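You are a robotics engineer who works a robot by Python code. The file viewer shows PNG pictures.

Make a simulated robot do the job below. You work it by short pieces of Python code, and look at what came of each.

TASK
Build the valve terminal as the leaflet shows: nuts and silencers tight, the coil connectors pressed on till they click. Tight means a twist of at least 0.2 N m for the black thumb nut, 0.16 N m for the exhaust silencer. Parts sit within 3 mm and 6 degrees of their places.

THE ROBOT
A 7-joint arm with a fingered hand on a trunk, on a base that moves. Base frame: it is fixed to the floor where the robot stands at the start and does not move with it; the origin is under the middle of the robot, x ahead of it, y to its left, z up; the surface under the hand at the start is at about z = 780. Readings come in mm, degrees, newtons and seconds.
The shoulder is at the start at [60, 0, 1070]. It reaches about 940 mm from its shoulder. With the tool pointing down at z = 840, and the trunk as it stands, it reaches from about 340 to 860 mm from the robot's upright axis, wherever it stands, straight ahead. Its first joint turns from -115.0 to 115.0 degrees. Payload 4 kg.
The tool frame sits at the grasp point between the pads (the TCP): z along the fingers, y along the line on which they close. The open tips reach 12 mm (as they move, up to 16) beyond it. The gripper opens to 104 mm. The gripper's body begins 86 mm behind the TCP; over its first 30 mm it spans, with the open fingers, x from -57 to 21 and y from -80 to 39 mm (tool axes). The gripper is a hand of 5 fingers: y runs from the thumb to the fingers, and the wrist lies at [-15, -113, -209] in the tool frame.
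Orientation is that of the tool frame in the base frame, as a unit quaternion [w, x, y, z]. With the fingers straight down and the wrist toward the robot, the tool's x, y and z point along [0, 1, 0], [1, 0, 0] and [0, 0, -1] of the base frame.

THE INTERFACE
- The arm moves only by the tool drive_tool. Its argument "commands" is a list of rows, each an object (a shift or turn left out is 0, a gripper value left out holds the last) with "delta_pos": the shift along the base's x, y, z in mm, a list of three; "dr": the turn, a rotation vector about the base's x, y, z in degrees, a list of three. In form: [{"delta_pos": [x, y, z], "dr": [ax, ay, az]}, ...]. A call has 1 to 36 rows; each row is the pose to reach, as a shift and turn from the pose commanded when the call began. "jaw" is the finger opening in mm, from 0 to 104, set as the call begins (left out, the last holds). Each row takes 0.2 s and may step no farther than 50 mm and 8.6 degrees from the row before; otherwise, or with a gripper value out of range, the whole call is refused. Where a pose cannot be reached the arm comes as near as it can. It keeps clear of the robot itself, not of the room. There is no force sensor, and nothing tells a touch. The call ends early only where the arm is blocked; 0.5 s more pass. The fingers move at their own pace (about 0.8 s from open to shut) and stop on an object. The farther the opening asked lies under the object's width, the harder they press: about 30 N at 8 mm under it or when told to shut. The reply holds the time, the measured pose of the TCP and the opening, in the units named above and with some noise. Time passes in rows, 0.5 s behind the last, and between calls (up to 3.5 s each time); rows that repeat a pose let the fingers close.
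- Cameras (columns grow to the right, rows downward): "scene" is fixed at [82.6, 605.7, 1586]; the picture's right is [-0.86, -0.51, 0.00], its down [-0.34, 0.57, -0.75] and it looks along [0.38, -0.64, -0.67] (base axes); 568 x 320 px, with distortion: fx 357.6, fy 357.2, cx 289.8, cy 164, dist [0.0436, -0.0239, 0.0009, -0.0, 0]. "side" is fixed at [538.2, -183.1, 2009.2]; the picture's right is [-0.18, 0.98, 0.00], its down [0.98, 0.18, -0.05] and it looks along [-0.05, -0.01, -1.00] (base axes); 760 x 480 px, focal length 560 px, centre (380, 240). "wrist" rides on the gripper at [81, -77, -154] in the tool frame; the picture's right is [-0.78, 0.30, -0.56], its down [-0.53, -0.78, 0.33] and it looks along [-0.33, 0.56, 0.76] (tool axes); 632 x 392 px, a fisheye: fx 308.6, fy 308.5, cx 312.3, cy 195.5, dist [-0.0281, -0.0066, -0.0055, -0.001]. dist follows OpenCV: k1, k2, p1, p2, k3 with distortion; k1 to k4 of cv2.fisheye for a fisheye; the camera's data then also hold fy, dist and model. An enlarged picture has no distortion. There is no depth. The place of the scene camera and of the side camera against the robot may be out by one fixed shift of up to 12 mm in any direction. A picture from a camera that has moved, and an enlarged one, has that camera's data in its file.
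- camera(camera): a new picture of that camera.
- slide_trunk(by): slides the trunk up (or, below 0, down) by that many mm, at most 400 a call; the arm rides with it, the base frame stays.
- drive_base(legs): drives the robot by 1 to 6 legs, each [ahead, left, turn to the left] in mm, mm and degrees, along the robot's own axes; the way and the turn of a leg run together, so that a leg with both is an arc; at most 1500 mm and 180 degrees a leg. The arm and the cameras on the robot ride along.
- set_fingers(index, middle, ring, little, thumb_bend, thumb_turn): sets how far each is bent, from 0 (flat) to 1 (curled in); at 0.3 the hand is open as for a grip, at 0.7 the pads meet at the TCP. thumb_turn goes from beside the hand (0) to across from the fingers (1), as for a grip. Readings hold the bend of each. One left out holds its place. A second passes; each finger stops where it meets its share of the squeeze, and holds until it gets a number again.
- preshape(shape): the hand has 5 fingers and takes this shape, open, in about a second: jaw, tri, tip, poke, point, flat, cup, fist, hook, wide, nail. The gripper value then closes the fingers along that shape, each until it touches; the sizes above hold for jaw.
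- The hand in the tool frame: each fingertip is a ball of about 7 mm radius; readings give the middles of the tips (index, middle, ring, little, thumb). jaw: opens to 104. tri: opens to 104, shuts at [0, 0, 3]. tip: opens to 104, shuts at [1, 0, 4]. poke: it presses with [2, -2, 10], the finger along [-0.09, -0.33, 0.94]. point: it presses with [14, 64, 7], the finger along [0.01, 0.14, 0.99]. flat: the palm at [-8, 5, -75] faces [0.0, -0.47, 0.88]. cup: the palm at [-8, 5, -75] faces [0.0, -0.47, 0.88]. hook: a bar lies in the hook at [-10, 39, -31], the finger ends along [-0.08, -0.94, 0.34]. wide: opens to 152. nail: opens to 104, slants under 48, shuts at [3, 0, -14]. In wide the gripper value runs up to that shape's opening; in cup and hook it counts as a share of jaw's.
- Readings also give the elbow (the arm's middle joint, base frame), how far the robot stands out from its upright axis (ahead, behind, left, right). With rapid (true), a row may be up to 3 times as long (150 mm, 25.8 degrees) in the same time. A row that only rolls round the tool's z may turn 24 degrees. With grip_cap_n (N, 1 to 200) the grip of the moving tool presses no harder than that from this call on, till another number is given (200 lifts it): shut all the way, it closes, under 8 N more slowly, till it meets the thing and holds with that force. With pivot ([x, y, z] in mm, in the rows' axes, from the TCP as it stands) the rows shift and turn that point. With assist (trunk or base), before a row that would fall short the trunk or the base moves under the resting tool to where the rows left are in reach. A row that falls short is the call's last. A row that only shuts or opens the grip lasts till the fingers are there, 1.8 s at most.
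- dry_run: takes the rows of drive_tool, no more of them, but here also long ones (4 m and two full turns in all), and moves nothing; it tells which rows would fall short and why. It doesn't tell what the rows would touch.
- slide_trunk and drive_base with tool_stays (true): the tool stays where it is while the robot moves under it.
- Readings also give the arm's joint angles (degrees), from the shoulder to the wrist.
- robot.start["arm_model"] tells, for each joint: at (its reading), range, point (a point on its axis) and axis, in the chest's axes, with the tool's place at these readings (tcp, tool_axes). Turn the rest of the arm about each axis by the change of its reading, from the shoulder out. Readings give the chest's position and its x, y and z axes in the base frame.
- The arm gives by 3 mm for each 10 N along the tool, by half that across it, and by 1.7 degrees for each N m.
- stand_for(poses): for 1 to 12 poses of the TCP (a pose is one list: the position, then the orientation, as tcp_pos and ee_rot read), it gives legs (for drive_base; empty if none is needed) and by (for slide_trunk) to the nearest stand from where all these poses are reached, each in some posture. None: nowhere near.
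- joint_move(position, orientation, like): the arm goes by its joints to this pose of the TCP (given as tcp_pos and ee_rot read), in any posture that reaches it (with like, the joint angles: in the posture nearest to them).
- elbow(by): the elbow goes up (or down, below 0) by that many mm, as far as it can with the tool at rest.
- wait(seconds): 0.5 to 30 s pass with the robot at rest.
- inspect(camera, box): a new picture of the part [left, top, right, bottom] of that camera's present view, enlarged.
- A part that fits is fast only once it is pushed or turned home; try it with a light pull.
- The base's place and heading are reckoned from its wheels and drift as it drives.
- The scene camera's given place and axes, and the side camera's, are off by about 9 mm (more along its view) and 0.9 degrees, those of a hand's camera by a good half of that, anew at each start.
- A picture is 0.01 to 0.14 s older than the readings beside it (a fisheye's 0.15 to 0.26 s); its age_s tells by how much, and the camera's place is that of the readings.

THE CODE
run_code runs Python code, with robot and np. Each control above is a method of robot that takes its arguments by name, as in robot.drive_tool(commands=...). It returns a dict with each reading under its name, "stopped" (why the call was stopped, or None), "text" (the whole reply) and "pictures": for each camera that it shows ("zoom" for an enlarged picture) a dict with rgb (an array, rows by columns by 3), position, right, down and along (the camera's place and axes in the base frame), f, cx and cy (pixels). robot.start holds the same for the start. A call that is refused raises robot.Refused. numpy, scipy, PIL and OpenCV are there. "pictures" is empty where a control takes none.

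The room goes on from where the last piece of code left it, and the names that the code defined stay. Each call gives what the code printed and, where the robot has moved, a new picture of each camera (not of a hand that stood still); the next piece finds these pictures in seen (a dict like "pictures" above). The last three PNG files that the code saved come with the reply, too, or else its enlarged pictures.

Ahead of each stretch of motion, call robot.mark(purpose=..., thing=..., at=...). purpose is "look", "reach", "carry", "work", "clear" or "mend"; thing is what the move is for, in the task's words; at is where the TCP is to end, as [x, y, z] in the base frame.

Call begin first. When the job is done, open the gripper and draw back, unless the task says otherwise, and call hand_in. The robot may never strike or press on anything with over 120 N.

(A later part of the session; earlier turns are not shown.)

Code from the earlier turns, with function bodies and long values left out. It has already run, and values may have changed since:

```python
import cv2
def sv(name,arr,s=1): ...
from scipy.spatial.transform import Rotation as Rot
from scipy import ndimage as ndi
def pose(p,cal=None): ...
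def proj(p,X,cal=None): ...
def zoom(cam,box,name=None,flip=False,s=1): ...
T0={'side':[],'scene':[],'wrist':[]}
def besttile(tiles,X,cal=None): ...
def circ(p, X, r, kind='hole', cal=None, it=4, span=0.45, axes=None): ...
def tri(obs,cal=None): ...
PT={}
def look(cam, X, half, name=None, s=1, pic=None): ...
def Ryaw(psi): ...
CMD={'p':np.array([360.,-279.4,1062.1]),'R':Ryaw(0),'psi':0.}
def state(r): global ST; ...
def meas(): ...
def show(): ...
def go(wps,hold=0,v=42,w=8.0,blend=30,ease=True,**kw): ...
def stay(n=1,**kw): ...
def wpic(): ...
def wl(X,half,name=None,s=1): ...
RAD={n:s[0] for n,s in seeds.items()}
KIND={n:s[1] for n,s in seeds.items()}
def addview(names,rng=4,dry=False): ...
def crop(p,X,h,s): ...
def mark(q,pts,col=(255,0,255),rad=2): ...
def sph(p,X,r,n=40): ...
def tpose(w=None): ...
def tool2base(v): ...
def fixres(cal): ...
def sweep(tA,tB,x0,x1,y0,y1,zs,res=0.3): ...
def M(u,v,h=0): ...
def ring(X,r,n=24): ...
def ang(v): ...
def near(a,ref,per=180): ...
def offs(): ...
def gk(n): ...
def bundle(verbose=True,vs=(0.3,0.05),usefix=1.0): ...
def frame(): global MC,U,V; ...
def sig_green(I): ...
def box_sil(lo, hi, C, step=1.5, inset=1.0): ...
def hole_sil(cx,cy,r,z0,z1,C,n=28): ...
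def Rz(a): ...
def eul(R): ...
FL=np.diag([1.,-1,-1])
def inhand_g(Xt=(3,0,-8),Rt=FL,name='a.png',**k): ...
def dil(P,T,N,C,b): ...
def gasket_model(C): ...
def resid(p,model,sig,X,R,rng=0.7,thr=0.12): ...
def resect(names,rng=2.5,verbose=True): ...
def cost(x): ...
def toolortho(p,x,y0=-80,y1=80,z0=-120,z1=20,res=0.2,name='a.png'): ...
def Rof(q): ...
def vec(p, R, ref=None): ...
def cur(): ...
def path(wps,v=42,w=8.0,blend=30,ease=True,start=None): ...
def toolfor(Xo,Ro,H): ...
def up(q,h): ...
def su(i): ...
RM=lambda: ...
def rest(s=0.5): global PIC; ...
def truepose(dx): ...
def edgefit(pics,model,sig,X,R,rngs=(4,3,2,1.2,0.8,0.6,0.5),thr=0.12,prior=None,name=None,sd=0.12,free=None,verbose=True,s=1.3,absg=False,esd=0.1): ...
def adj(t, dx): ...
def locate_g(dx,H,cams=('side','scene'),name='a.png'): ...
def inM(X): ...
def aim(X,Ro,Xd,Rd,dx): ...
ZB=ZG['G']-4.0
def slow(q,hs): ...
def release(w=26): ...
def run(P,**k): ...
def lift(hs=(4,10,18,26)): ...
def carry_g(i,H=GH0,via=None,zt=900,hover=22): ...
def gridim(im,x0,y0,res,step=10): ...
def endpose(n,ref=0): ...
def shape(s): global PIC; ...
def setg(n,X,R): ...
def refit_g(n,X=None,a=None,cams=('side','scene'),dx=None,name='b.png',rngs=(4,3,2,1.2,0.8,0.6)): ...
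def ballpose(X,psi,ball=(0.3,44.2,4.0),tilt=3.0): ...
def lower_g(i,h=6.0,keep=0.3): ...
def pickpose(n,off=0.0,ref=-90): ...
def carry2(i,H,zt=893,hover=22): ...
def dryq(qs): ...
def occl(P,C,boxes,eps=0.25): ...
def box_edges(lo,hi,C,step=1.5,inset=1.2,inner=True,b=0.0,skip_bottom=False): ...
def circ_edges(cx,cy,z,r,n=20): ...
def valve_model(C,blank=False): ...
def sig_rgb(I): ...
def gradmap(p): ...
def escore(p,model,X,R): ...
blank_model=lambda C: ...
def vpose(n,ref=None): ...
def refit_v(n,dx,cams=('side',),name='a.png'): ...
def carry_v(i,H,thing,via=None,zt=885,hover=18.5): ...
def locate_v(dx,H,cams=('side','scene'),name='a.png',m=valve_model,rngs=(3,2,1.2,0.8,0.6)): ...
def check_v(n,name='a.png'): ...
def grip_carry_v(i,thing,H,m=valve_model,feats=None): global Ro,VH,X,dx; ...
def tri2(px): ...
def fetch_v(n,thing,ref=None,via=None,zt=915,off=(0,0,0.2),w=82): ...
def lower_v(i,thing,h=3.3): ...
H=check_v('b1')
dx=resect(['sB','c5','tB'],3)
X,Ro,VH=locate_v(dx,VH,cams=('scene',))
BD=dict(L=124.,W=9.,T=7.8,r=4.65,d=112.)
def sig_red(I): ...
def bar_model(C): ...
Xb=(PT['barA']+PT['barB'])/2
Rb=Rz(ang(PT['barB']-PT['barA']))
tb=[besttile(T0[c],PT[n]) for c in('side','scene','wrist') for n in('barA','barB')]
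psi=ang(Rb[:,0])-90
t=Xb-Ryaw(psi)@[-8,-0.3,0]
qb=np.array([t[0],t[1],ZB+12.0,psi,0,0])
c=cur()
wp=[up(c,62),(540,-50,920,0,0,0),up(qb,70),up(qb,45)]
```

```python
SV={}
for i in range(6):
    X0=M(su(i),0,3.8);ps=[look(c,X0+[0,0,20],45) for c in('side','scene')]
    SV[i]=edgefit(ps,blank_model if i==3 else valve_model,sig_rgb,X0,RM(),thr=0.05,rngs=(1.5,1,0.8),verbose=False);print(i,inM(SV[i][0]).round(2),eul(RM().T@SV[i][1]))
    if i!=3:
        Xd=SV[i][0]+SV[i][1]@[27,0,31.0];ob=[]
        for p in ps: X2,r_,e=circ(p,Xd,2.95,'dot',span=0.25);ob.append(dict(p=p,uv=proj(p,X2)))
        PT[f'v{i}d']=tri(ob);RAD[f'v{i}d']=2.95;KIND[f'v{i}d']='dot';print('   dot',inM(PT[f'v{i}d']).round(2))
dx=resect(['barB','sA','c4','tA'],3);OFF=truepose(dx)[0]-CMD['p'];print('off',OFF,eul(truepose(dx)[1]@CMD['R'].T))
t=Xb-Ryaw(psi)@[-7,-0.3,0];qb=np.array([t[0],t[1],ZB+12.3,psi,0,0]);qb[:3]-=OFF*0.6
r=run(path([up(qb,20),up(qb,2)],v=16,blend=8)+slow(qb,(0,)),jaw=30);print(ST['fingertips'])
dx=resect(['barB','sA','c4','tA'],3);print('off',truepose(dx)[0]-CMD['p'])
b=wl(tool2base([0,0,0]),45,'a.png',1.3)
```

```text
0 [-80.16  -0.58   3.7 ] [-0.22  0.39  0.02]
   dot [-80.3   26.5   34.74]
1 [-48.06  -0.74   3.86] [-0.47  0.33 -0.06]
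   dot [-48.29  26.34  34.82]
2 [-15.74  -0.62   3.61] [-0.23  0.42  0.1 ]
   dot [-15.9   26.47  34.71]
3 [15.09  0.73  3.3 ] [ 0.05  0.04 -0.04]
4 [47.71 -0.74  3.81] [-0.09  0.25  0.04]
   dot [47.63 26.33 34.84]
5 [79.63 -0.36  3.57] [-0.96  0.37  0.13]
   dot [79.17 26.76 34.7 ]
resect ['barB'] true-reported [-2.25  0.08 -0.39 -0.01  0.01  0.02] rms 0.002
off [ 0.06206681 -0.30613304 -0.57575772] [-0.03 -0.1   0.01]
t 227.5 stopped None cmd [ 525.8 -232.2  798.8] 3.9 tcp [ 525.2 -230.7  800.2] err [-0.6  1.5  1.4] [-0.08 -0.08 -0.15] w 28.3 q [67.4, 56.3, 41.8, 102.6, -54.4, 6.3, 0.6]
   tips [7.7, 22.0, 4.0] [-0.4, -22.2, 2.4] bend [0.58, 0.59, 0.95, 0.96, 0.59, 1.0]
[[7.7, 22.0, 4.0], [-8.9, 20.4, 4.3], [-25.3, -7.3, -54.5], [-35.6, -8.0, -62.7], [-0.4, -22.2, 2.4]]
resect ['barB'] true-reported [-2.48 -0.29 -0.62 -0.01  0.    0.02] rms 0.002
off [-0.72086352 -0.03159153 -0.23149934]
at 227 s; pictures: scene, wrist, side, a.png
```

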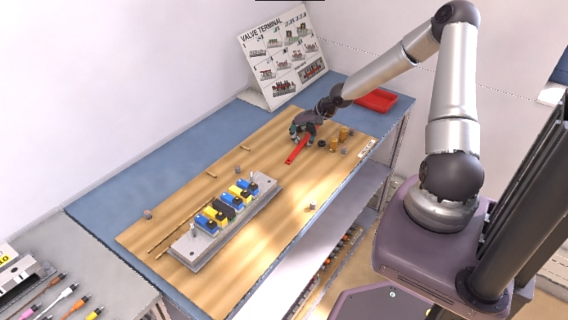

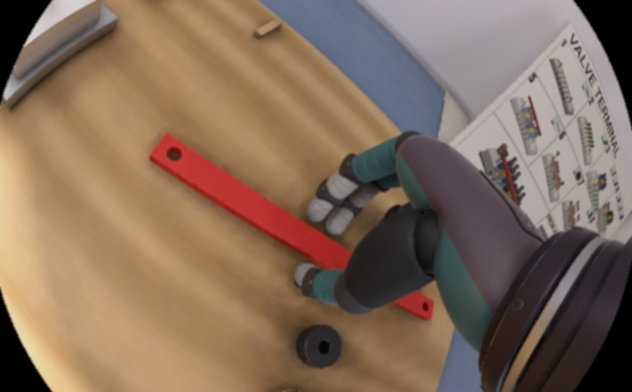

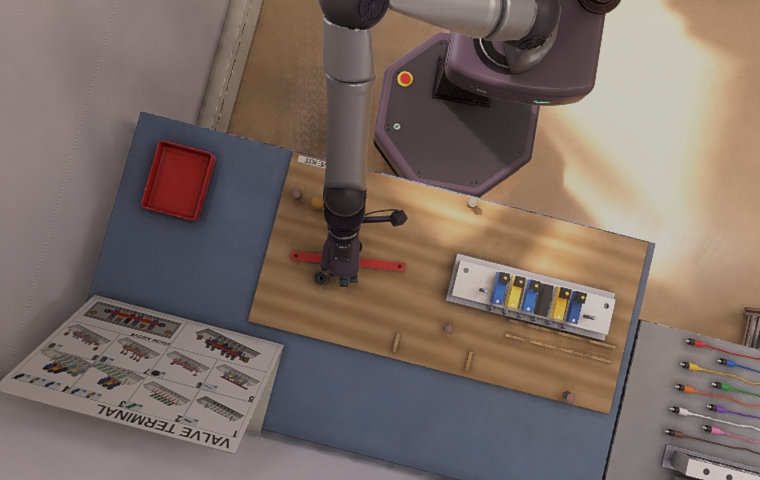

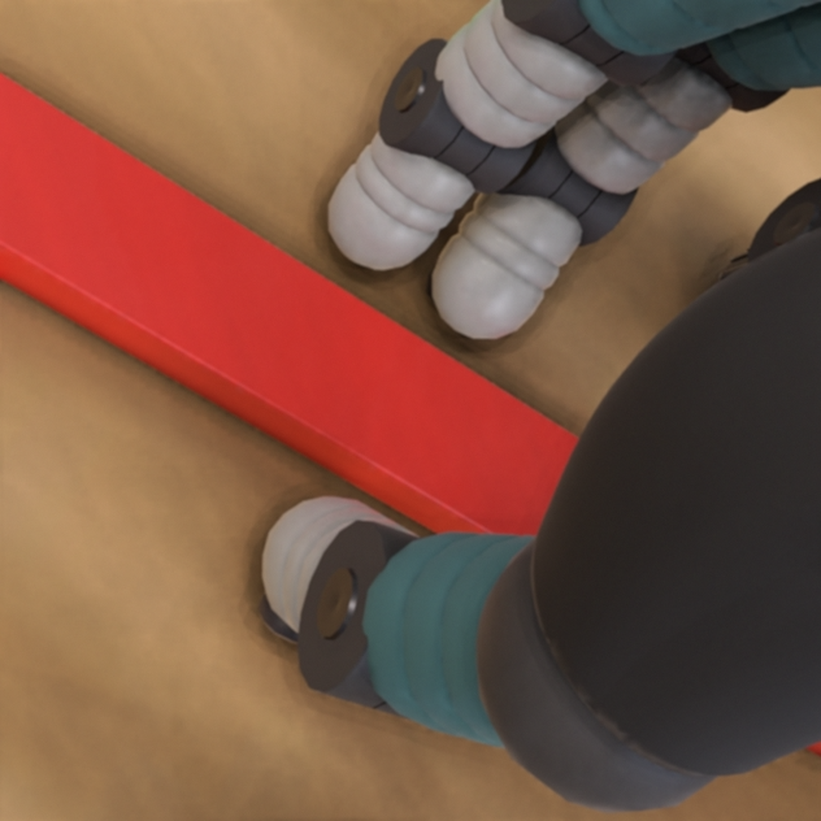

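```python
c=cur();r=run(slow(c,(-1.5,)))
r=stay(3,jaw=0,grip_cap_n=16);print(ST['fingertips'])
robot.mark(purpose='carry',thing='red clamp bar',at=[float(v) for v in M(7,12,46)])
P,s=lift((3,9,17,25,30));r=run(P);print(ST['fingertips'])
def locate_b(X,Ro,dx=None,cams=('side','scene'),name='a.png',rngs=(5,3,2,1.2,0.8)):
    ps=[look(c,X+Ro@[s*95,0,0],38) for c in cams for s in(-1,1)]
    if dx is not None: ps.append(adj(wl(X+Ro@[70,0,0],60),dx))
    X,Ro=edgefit(ps,bar_model,sig_red,X,Ro,rngs=rngs,thr=0.1)
    if name:
        P=[X+bar_model((pose(p)[0]-X)@Ro)[0]@Ro.T for p in ps];ims=[cv2.resize(mark(p,P_,rad=1),(600,int(600*p['rgb'].shape[0]/p['rgb'].shape[1]))) for p,P_ in zip(ps[:4],P)]
        sv(name,np.vstack([np.hstack(ims[i:i+2]) for i in range(0,len(ims),2)]))
    return X,Ro
X,Ro=locate_b(Xb+[0,0,29.5],Rb)
BH=((X-CMD['p'])@CMD['R'],CMD['R'].T@Ro);print(X,eul(Ro),BH[0],eul(FL@BH[1]))
```

```text
t 228.0 stopped None cmd [ 525.8 -232.2  797.3] 3.9 tcp [ 525.6 -230.6  800.1] err [-0.2  1.6  2.8] [-0.16 -0.01 -0.15] w 29.5 q [67.2, 56.3, 41.7, 102.5, -54.4, 6.3, 0.6]
   tips [8.7, 22.0, 3.4] [-0.3, -23.2, 2.8] bend [0.58, 0.59, 0.95, 0.96, 0.58, 1.0]
t 229.3 stopped None cmd [ 525.8 -232.2  797.3] 3.9 tcp [ 525.7 -230.7  801. ] err [-0.1  1.5  3.7] [-0.08 -0.08 -0.23] w 11.7 q [67.2, 56.3, 41.7, 102.5, -54.3, 6.3, 0.7]
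   tips [9.6, 11.5, 4.1] [-0.1, -16.8, 3.5] bend [0.66, 0.67, 0.97, 0.98, 0.63, 1.0]
[[9.6, 11.5, 4.1], [-8.3, 11.2, 2.5], [-25.2, -7.1, -58.0], [-36.4, -8.0, -64.1], [-0.1, -16.8, 3.5]]
t 230.9 stopped None cmd [ 525.8 -232.2  827.3] 3.9 tcp [ 526.4 -230.9  827.6] err [0.6 1.3 0.3] [-0.08  0.08 -0.15] w 7.9 q [71.6, 55.1, 48.4, 103.1, -56.7, 11.6, 2.3]
   tips [7.8, 7.0, 2.4] [-0.4, -12.2, 1.7] bend [0.71, 0.7, 1.0, 1.0, 0.66, 1.0]
[[7.8, 7.0, 2.4], [-8.5, 7.8, 2.2], [-25.2, -4.3, -65.7], [-36.9, -4.6, -70.6], [-0.4, -12.2, 1.7]]
fit [('side', 90, 274, 0.036), ('side', 110, 274, 0.035), ('scene', 41, 242, 0.184), ('scene', 112, 242, 0.128)] e [ 0.02  0.   -0.14 -0.26] sd [0.04 0.05 0.12 0.11 0.67 0.01]
[ 520.7071616  -240.83105058  820.65813754] [ 97.28   0.8  -18.18] [-8.2810551  -5.62726164  6.6209941 ] [  3.4    0.8  -18.18]
at 231 s; pictures: scene, wrist, side, a.png
```

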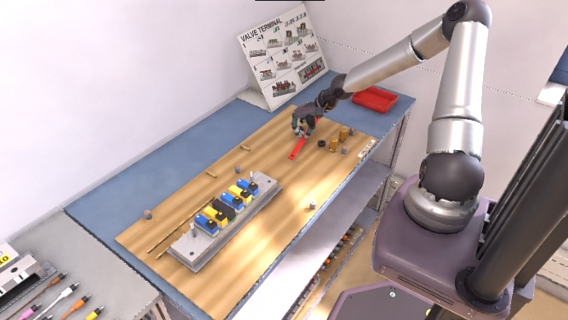

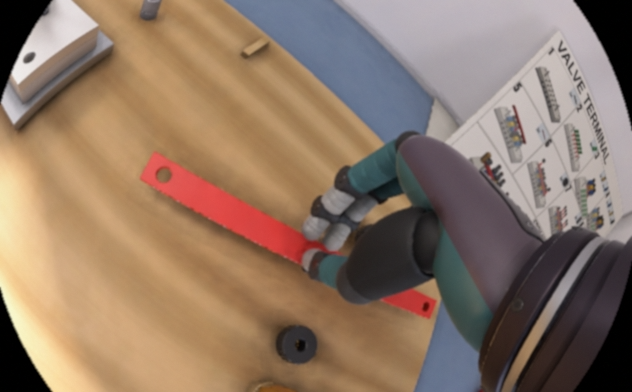

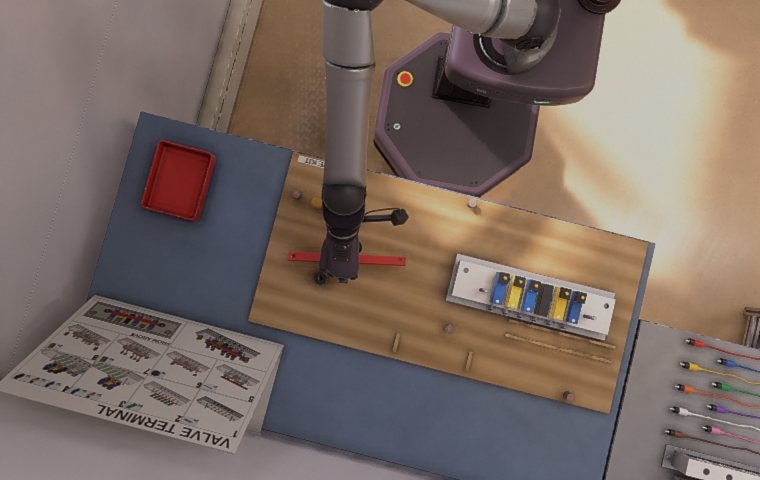

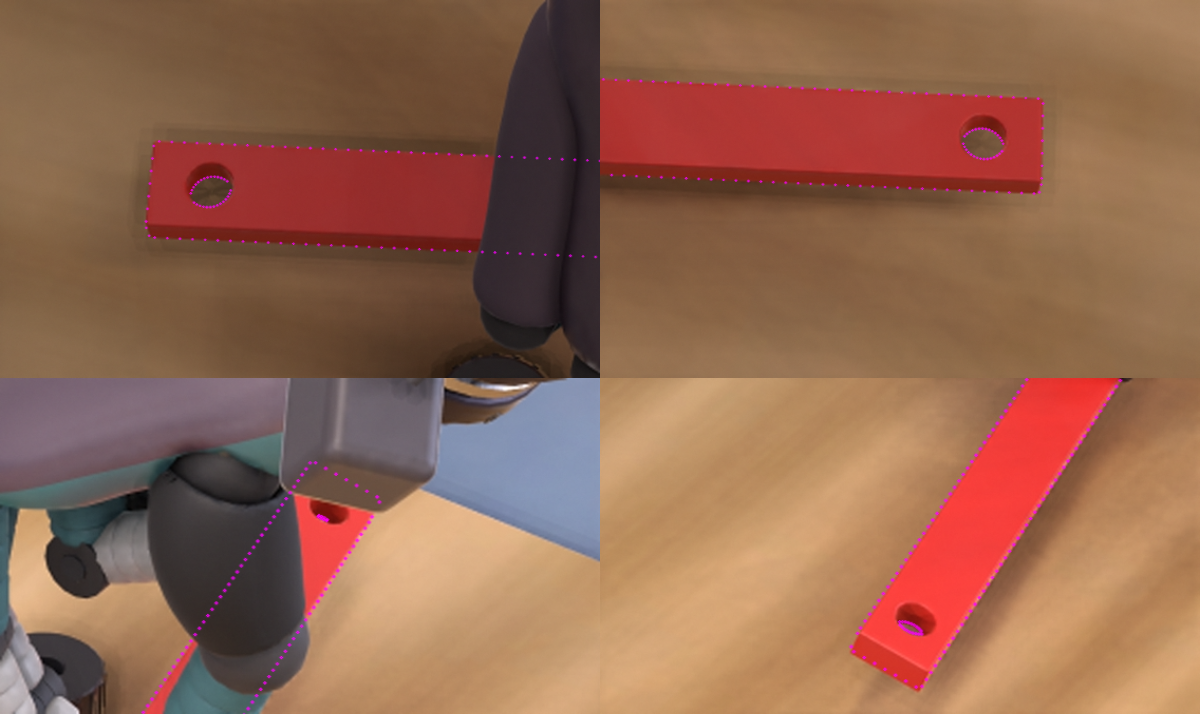

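```python
PIC={}
b=wl(tool2base([0,0,5]),30,'a.png',1.5)
c_=look('scene',tool2base([0,0,0]),45,'b.png',2)
X,Ro=locate_b(X,Ro,name=None,rngs=(2,1.2,0.8));print(X,eul(Ro))
```

```text
fit [('side', 90, 274, 0.033), ('side', 110, 274, 0.036), ('scene', 41, 242, 0.2), ('scene', 104, 242, 0.14)] e [ 0.02  0.   -0.15 -0.24] sd [0.04 0.05 0.12 0.11 0.66 0.01]
[ 520.70917471 -240.82920703  820.42985287] [ 97.28   0.72 -17.85]
at 231 s; pictures: a.png, b.png
```

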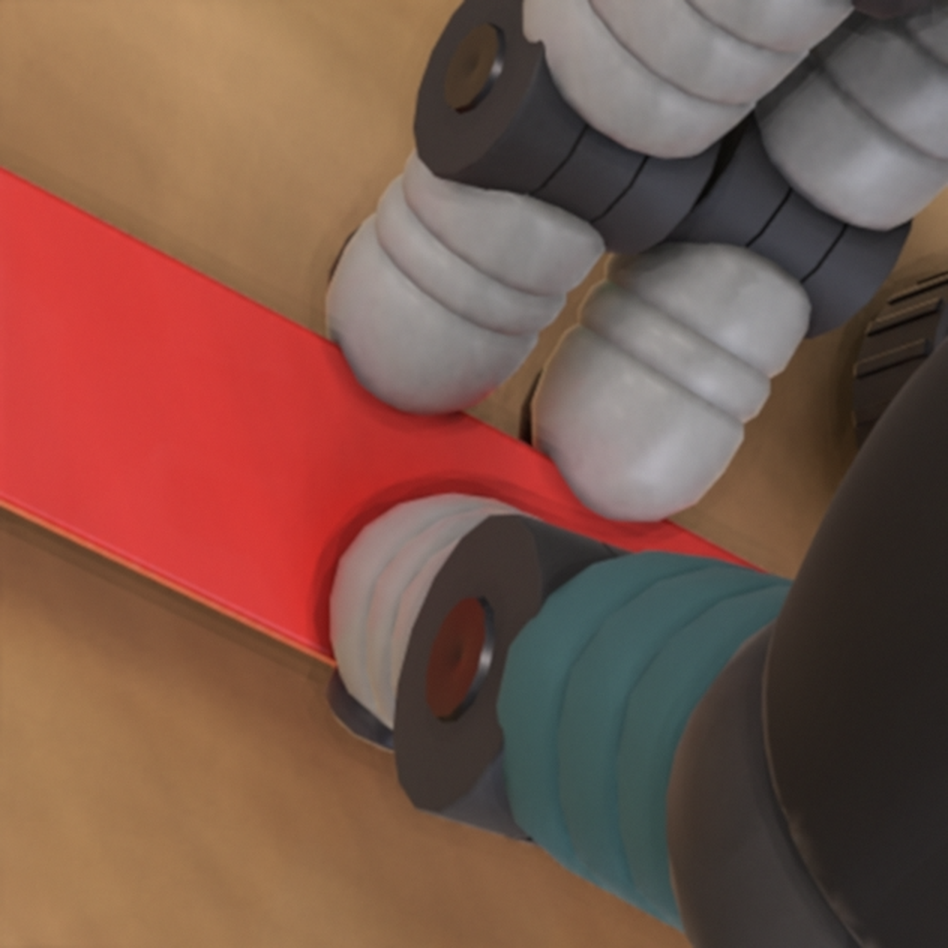

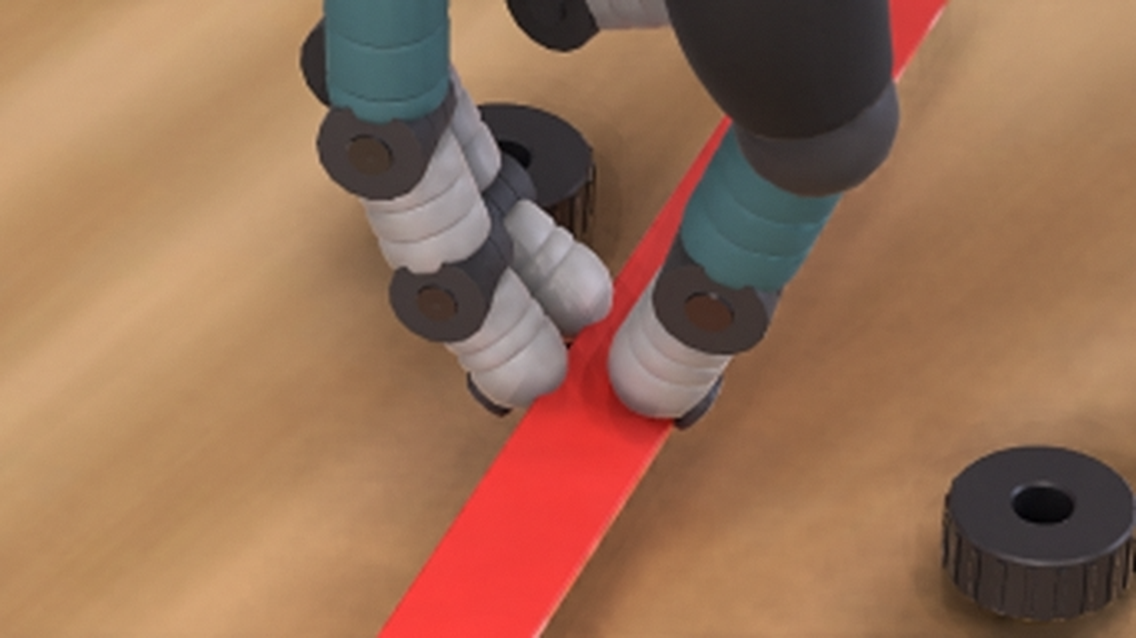

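```python
BH=((X-CMD['p'])@CMD['R'],CMD['R'].T@Ro)
tgtX=np.array([686.3,-27.0,ZB+6+8+4.0]);tgtR=Rz(85.5)@Rot.from_euler('ZYX',[0,0,-14],degrees=True).as_matrix()
q=vec(*toolfor(tgtX,tgtR,BH));c=cur();print(q)
wp=[(q[0]-12,-175,c[2],*(c[3:]*0.3+q[3:]*0.7)),(q[0],q[1]-20,c[2]-4,*q[3:]),q]
rr=dryq(wp)
robot.mark(purpose='mend',thing='red clamp bar',at=[float(v) for v in q[:3]])
r=run(path(wp,v=28,blend=45));print(ST['fingertips'])
X,Ro=locate_b(CMD['p']+CMD['R']@BH[0],CMD['R']@BH[1]);print(X,eul(Ro));H2=((X-CMD['p'])@CMD['R'],CMD['R'].T@Ro);print(H2[0],eul(FL@H2[1]))
b=wl(tool2base([0,0,5]),40,'b.png',1.3)
```

```text
[693.45432526 -19.69446515 810.65649453  -7.92723134   1.01858474   3.77852556]
every row is in reach

t 235.0 stopped None cmd [693.5 -19.7 810.7] -7.9 tcp [692.6 -18.7 812.1] err [-0.9  1.   1.4] [-0.02 -0.03  0.14] w 7.8 q [14.7, 55.7, 19.2, 80.9, -56.0, 18.3, 49.7]
   tips [7.8, 7.0, 2.4] [-0.4, -12.2, 1.7] bend [0.71, 0.7, 1.0, 1.0, 0.66, 1.0]
[[7.8, 7.0, 2.4], [-8.5, 7.8, 2.2], [-25.2, -4.3, -65.7], [-36.9, -4.6, -70.6], [-0.4, -12.2, 1.7]]
fit [('side', 105, 270, 0.063), ('side', 101, 270, 0.048), ('scene', 99, 256, 0.074), ('scene', 111, 256, 0.068)] e [-0.24 -0.24  0.11  0.12] sd [0.05 0.07 0.06 0.06 0.76 0.02]
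[685.78260096 -26.26722262 804.24137937] [ 86.07   0.07 -11.47]
[-7.62421863 -6.24434075  6.78893923] [  3.96   0.83 -15.31]
at 235 s; pictures: scene, wrist, side, a.png, b.png
```

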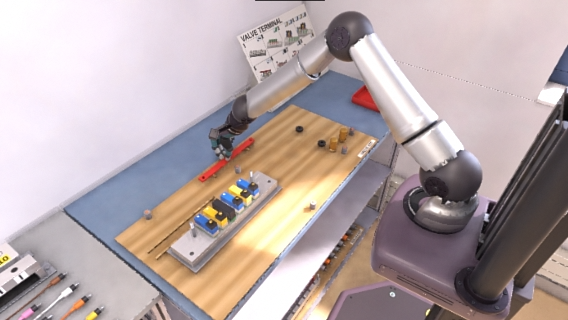

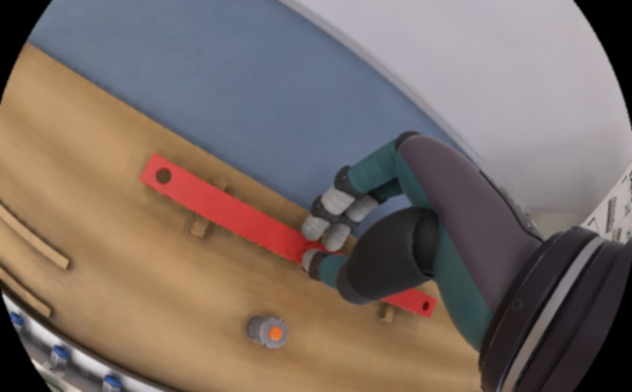

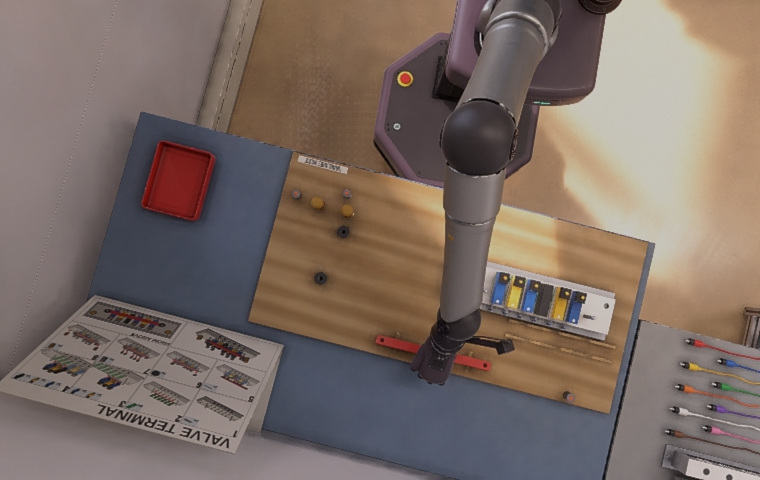

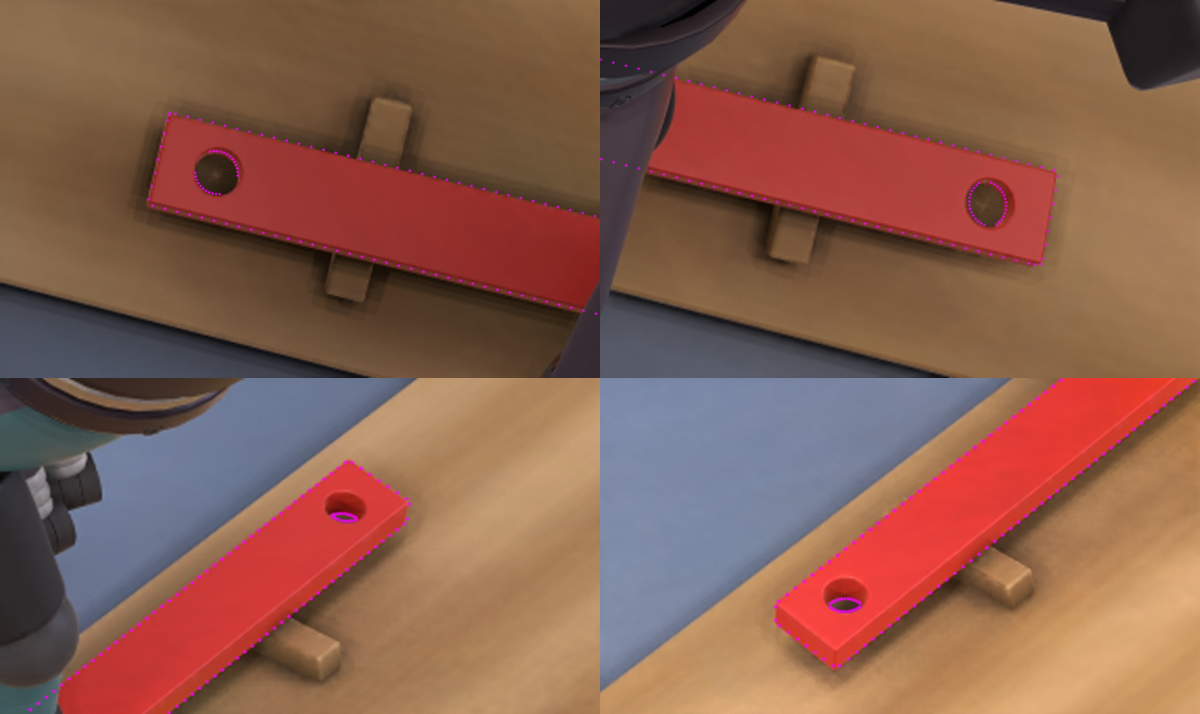

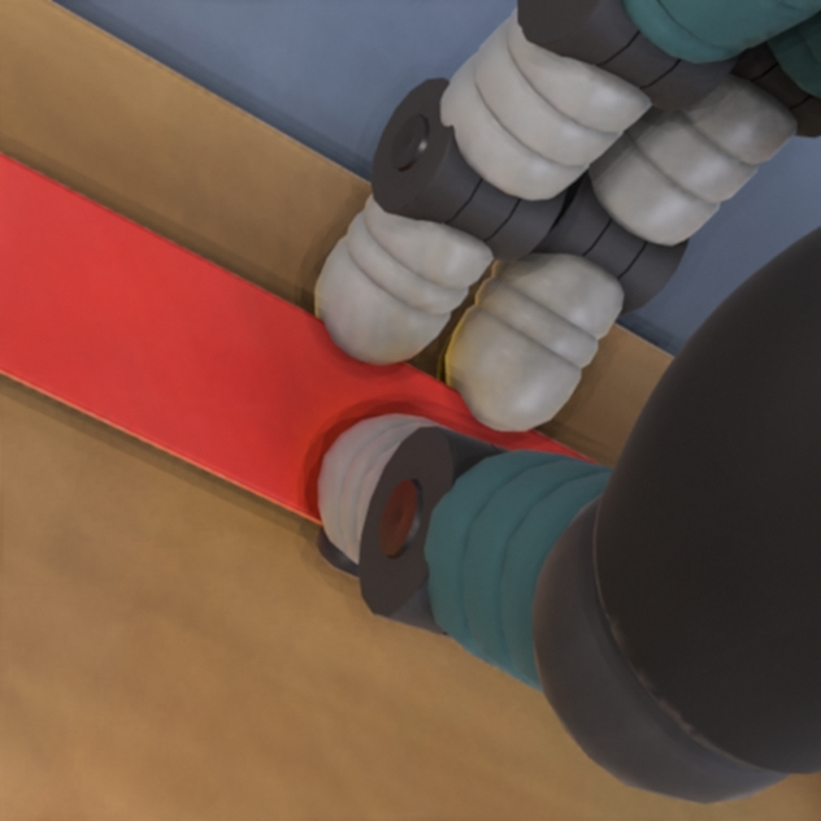

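```python
c=cur();r=run(slow(c,(-1.5,-2.8)))
r=stay(1,jaw=34)
X,Ro=locate_b(np.array([686.5,-26.2,ZB+14]),Rz(86));print(X,eul(Ro))
dx=resect(['c4','v0d','v1d','tA','c5'],3);OFF=truepose(dx)[0]-CMD['p'];print('off',OFF)
```

```text
t 235.6 stopped None cmd [693.5 -19.7 807.9] -7.9 tcp [692.5 -18.2 810.4] err [-1.   1.5  2.5] [ 0.06  0.05 -0.03] w 7.8 q [14.6, 55.8, 19.1, 80.8, -56.1, 18.1, 49.7]
   tips [7.8, 7.0, 2.4] [-0.4, -12.2, 1.7] bend [0.71, 0.7, 1.0, 1.0, 0.66, 1.0]
t 236.8 stopped None cmd [693.5 -19.7 807.9] -7.9 tcp [693.7 -18.  810. ] err [0.2 1.7 2.1] [-0.02 -0.03  0.14] w 35.5 q [14.5, 56.0, 18.9, 80.8, -56.1, 18.0, 49.8]
   tips [9.0, 24.4, 3.3] [0.1, -27.1, 2.8] bend [0.57, 0.57, 0.95, 0.97, 0.57, 1.0]
fit [('side', 106, 272, 0.075), ('side', 101, 272, 0.043), ('scene', 79, 236, 0.053), ('scene', 100, 236, 0.036)] e [0.12 0.09 0.12 0.1 ] sd [0.05 0.05 0.06 0.05 0.62 0.02]
[688.35785584 -26.93029509 800.71692252] [86.05 -0.05 -1.01]
resect ['c4'] true-reported [-0.54  0.65 -0.27 -0.   -0.   -0.  ] rms 0.002
off [ 0.01162074  0.35709123 -0.77592741]
at 237 s; pictures: scene, wrist, side, a.png
```

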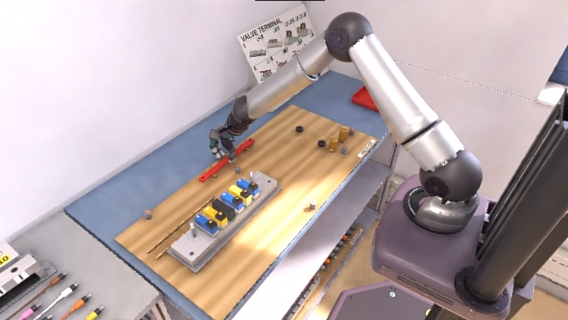

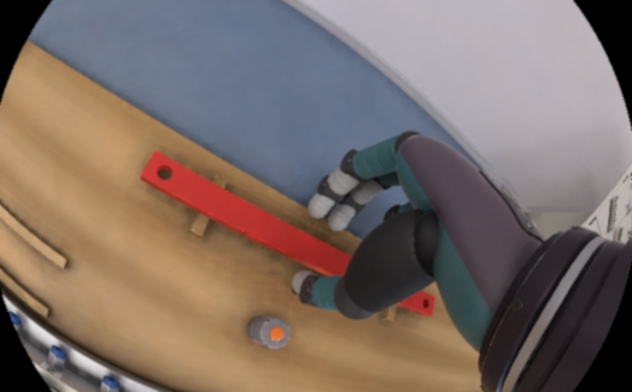

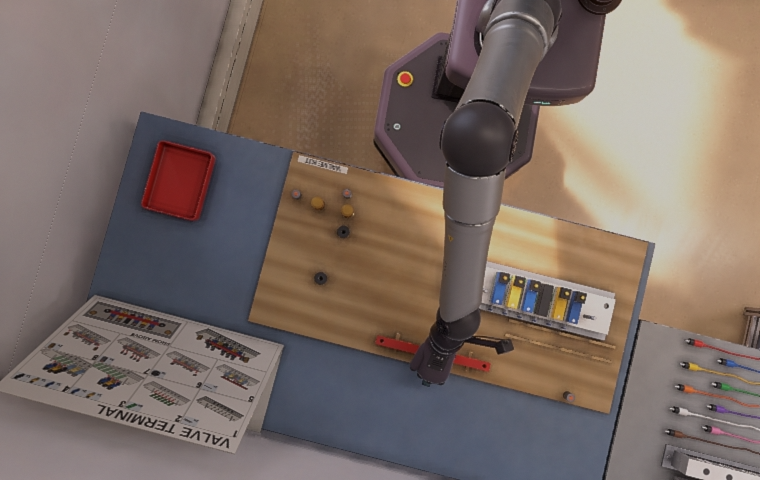

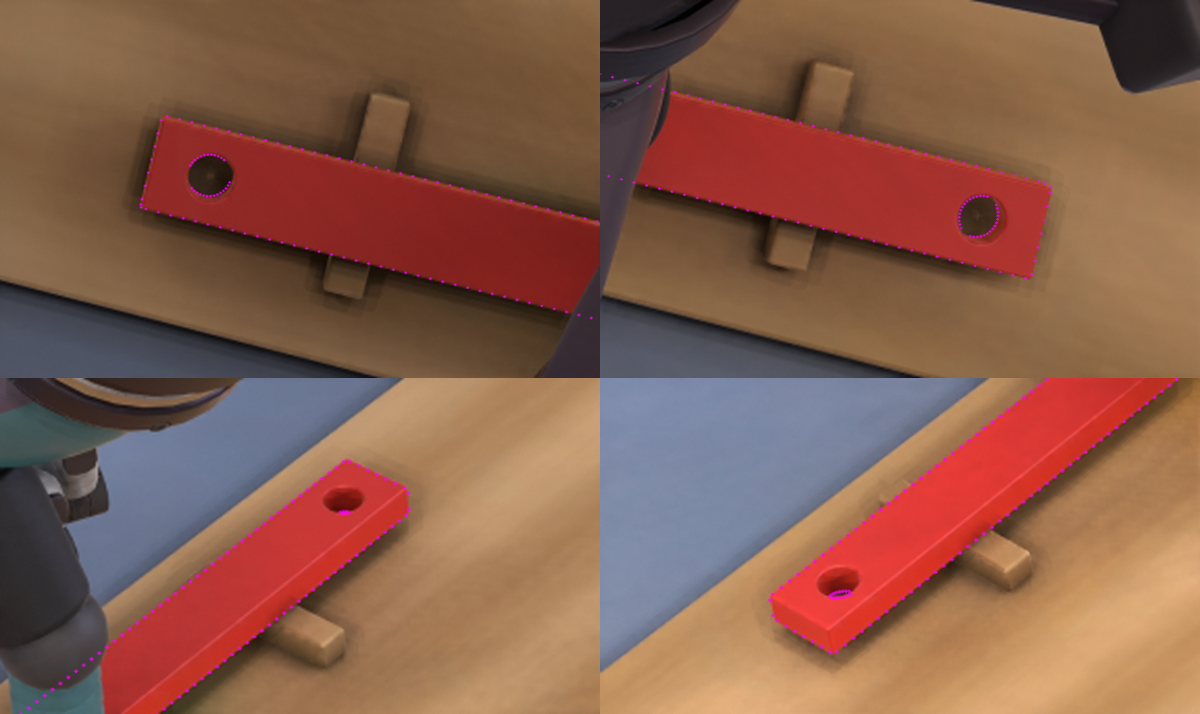

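```python
import inspect as _i
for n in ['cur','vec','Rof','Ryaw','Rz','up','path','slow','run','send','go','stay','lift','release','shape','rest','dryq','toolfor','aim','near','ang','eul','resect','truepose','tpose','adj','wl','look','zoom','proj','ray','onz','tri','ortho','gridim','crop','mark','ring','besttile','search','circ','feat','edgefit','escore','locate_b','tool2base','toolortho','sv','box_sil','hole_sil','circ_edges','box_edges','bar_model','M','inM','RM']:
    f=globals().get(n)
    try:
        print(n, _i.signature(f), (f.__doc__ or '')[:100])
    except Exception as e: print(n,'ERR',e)
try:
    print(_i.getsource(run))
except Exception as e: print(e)
print(cur()); print(ST['text'])
print(PT); print(FL)
```

```text
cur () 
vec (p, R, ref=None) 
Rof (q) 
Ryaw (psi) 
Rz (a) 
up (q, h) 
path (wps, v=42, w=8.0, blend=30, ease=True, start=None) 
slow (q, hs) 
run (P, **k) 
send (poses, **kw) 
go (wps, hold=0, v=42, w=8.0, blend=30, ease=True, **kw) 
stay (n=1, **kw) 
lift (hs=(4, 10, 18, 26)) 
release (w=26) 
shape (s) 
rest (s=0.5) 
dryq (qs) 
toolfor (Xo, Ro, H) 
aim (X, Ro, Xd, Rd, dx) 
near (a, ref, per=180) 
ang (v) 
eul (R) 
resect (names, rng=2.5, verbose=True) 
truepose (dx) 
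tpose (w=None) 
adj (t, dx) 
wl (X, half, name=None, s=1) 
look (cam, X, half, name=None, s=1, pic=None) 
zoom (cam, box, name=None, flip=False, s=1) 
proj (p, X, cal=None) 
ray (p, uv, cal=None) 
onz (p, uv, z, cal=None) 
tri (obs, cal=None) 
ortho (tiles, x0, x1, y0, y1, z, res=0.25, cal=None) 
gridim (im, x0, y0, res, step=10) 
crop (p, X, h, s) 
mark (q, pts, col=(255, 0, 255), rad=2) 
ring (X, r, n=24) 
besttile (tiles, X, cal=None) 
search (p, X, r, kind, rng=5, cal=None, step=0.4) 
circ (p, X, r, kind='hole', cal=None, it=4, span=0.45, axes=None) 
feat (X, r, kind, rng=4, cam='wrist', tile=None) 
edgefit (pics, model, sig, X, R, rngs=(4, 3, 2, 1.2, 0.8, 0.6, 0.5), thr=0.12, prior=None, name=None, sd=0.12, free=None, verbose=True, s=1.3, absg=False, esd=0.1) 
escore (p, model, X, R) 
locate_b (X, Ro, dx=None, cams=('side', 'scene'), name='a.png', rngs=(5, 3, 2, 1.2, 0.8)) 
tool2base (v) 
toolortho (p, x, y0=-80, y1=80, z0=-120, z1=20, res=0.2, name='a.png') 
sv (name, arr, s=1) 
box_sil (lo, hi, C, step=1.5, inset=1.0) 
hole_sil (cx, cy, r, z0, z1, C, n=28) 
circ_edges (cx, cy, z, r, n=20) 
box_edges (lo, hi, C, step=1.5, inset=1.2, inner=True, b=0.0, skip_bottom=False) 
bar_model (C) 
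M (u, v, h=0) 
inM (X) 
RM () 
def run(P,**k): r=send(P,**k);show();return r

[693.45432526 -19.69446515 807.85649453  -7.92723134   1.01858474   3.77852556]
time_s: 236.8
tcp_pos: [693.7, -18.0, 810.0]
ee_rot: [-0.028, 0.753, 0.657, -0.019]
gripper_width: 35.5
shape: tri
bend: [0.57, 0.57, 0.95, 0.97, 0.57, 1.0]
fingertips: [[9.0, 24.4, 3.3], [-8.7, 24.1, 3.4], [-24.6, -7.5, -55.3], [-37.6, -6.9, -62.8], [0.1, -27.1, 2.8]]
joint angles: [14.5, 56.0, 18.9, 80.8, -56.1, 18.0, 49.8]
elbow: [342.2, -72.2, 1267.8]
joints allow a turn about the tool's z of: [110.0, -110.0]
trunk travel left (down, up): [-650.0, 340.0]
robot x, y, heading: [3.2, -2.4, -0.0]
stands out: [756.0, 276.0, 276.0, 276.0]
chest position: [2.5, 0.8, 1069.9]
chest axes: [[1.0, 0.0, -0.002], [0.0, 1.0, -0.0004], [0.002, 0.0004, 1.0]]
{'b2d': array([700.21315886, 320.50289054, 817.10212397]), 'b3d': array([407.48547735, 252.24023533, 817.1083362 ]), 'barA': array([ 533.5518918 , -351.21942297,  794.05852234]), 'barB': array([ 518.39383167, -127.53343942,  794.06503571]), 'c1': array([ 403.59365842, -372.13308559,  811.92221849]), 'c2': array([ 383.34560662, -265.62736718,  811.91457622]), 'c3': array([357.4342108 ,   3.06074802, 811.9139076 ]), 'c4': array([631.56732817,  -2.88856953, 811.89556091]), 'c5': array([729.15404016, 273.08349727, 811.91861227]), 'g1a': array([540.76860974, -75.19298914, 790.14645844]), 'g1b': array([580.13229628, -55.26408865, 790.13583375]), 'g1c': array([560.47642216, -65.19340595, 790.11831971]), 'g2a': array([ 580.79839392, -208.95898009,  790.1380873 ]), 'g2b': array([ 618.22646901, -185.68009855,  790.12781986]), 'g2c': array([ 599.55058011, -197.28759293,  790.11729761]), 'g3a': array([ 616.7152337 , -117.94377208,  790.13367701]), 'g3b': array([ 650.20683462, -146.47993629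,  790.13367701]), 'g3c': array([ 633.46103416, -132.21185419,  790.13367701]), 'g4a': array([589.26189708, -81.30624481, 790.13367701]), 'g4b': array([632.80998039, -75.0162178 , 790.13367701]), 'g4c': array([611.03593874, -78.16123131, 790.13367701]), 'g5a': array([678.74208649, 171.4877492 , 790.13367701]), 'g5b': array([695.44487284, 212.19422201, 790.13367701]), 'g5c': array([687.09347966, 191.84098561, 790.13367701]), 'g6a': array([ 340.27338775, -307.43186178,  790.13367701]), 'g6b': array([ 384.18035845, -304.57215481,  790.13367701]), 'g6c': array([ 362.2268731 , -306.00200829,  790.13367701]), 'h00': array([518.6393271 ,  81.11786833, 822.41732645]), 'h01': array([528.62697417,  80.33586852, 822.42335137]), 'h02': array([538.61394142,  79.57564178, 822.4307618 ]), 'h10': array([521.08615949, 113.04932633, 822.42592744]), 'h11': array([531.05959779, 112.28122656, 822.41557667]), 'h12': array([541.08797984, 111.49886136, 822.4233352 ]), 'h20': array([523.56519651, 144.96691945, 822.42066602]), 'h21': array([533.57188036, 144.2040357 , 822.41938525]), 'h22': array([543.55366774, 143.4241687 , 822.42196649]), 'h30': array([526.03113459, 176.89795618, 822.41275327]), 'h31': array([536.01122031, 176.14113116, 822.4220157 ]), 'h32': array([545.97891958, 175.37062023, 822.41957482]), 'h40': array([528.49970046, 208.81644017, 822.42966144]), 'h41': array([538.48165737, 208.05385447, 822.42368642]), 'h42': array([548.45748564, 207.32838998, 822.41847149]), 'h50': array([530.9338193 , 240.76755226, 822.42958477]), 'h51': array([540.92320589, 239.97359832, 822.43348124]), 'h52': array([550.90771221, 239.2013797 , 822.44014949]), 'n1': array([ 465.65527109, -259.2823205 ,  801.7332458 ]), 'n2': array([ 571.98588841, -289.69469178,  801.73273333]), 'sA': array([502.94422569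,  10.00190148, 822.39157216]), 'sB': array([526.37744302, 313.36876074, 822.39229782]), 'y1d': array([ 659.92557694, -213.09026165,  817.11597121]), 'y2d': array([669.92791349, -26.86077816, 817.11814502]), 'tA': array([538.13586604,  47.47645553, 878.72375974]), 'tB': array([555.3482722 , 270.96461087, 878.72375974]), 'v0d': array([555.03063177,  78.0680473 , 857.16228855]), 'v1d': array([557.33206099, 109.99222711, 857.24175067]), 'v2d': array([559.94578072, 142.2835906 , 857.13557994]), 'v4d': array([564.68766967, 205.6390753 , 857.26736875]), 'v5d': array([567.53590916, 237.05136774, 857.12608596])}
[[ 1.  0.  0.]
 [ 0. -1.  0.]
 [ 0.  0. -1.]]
at 237 s; pictures: none, as the robot has not moved
```

```python
from PIL import Image
for c in ['scene','side','wrist']:
    r=robot.camera(camera=c); p=r['pictures'][c]
    Image.fromarray(p['rgb']).resize((p['rgb'].shape[1]*2,p['rgb'].shape[0]*2),Image.LANCZOS).save(c+'.png')
```

```text
at 237 s; pictures: scene.png, side.png, wrist.png
```

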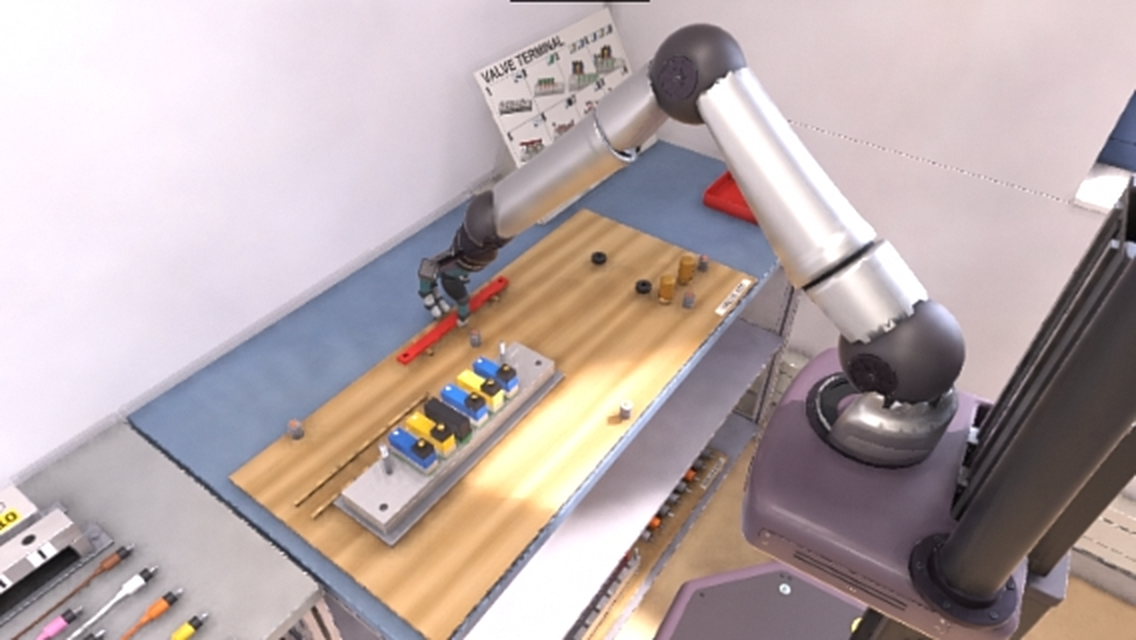

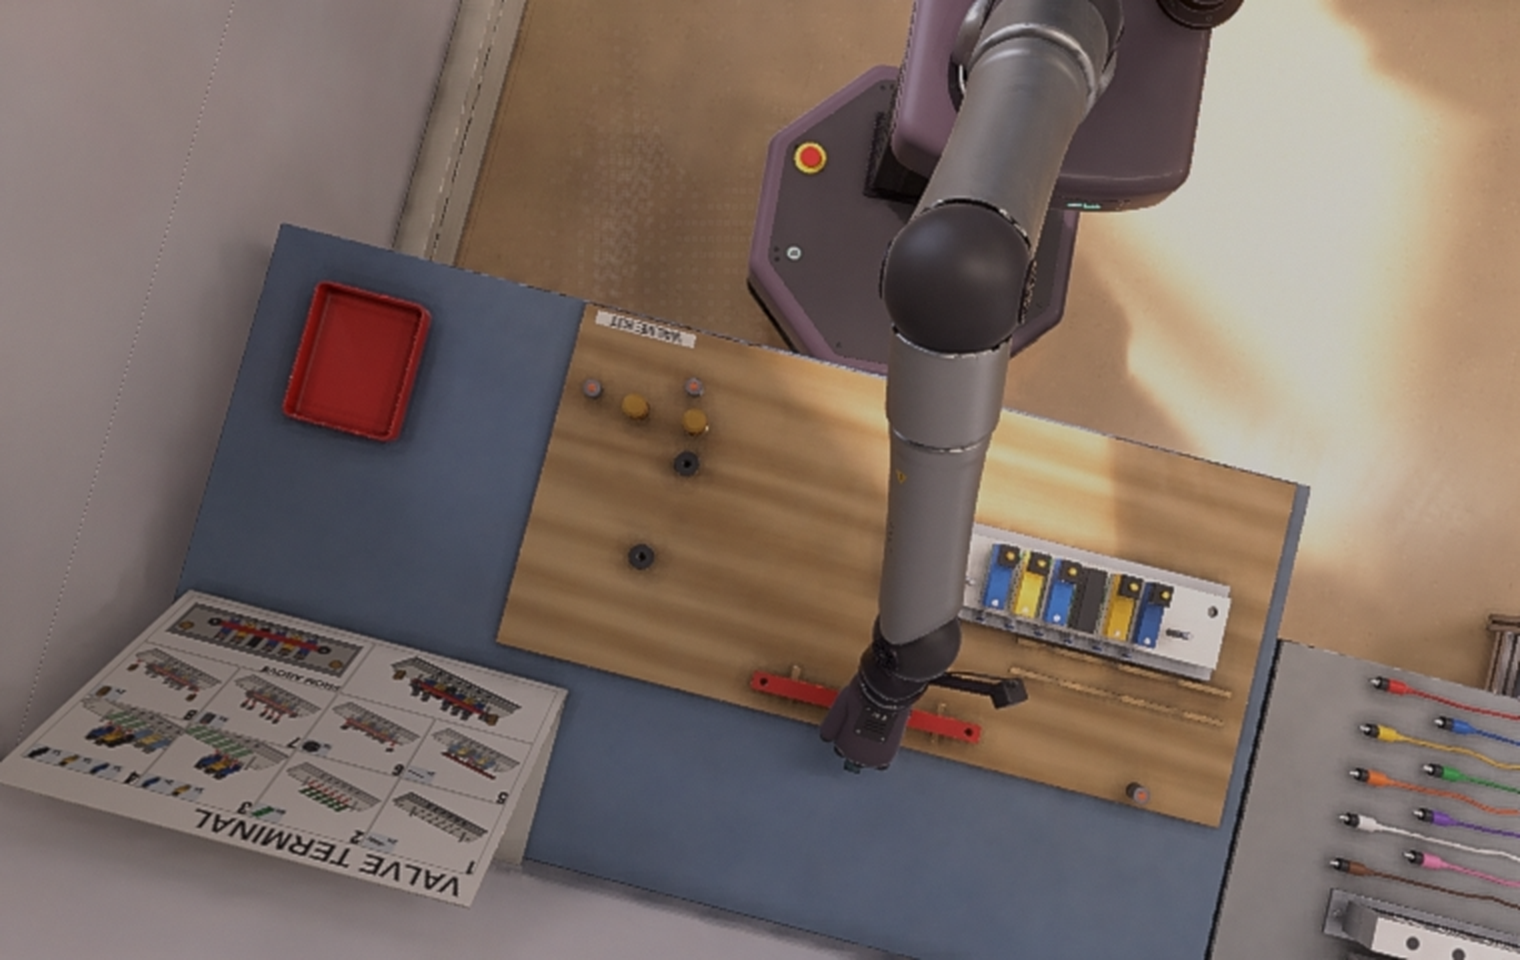

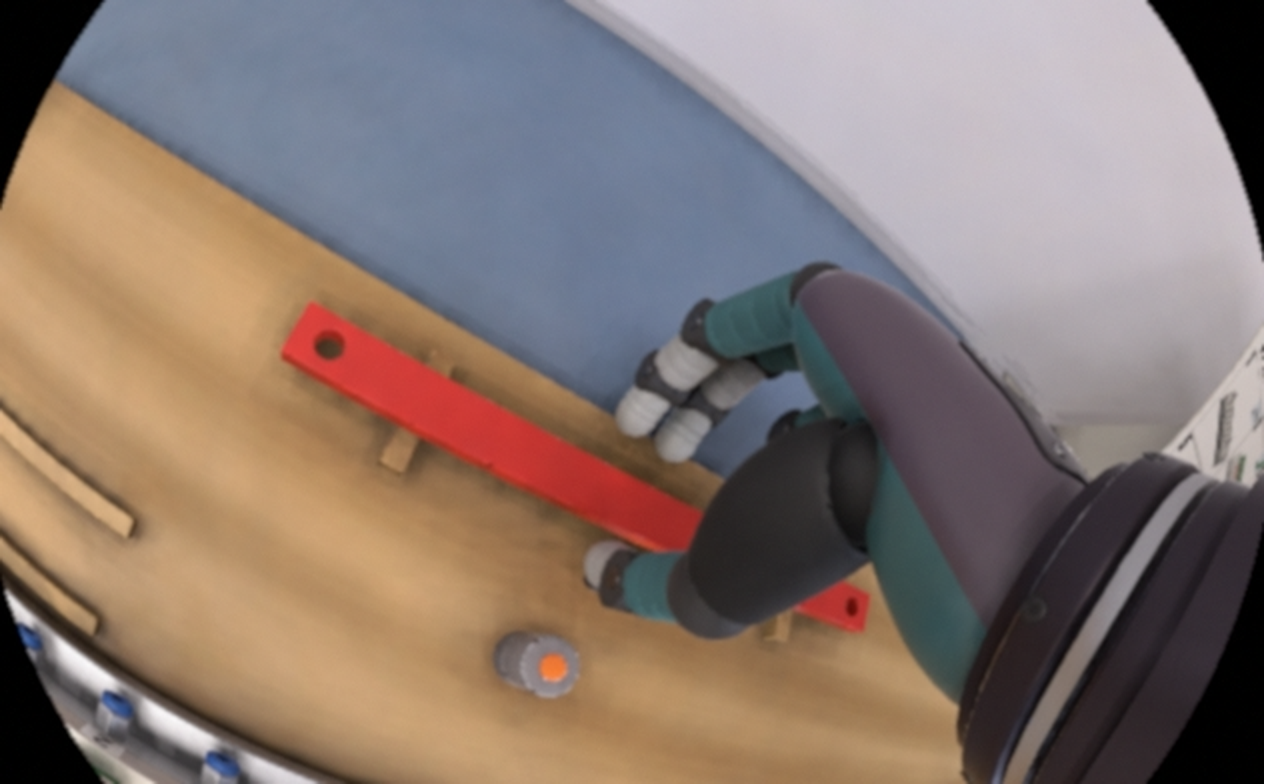

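```python
X,Ro=locate_b(X,Ro);print(X,eul(Ro))
OFF=np.array([0,0.4,-0.8])
psi=ang(Ro[:,0])-90
Rt=Ryaw(psi);pt=X-Rt@[-7,-0.3,0];pt[2]=800.3
q=np.array([*(pt-OFF),psi,0,0]);print(q)
robot.mark(purpose='mend',thing='red bar (grip anew, deeper)',at=[float(v) for v in pt])
go([q],hold=1,v=8,w=3)
dx=resect(['c4','tA','tB','v0d','v1d','v2d','v4d','v5d','sA'])
print(truepose(dx)[0],eul(truepose(dx)[1]@FL.T))
w=wl(X,70,'b.png')
```

```text
fit [('side', 105, 272, 0.065), ('side', 101, 272, 0.046), ('scene', 78, 236, 0.055), ('scene', 102, 236, 0.039)] e [0.12 0.09 0.12 0.1 ] sd [0.05 0.05 0.06 0.06 0.61 0.02]
[688.35074509 -26.93310893 800.72463664] [86.05 -0.04 -0.97]
[689.13265768 -20.37045048 801.1         -3.95348803   0.           0.        ]
t 238.6 stopped None cmd [689.1 -20.4 801.1] -4.0 tcp [688.9 -18.2 802.1] err [-0.2  2.2  1. ] [ 0.01  0.32 -0.18] w 35.5 q [10.2, 54.6, 10.8, 84.6, -60.4, 8.2, 54.9]
   tips [9.0, 24.4, 3.3] [-0.1, -24.7, 2.7] bend [0.57, 0.57, 0.95, 0.96, 0.57, 1.0]
resect ['c4'] true-reported [-1.25  0.45 -0.33 -0.   -0.   -0.  ] rms 0.002
[689.42308291 -19.96460776 801.78926485] [85.99  0.06  0.12]
at 239 s; pictures: scene, wrist, side, a.png, b.png
```

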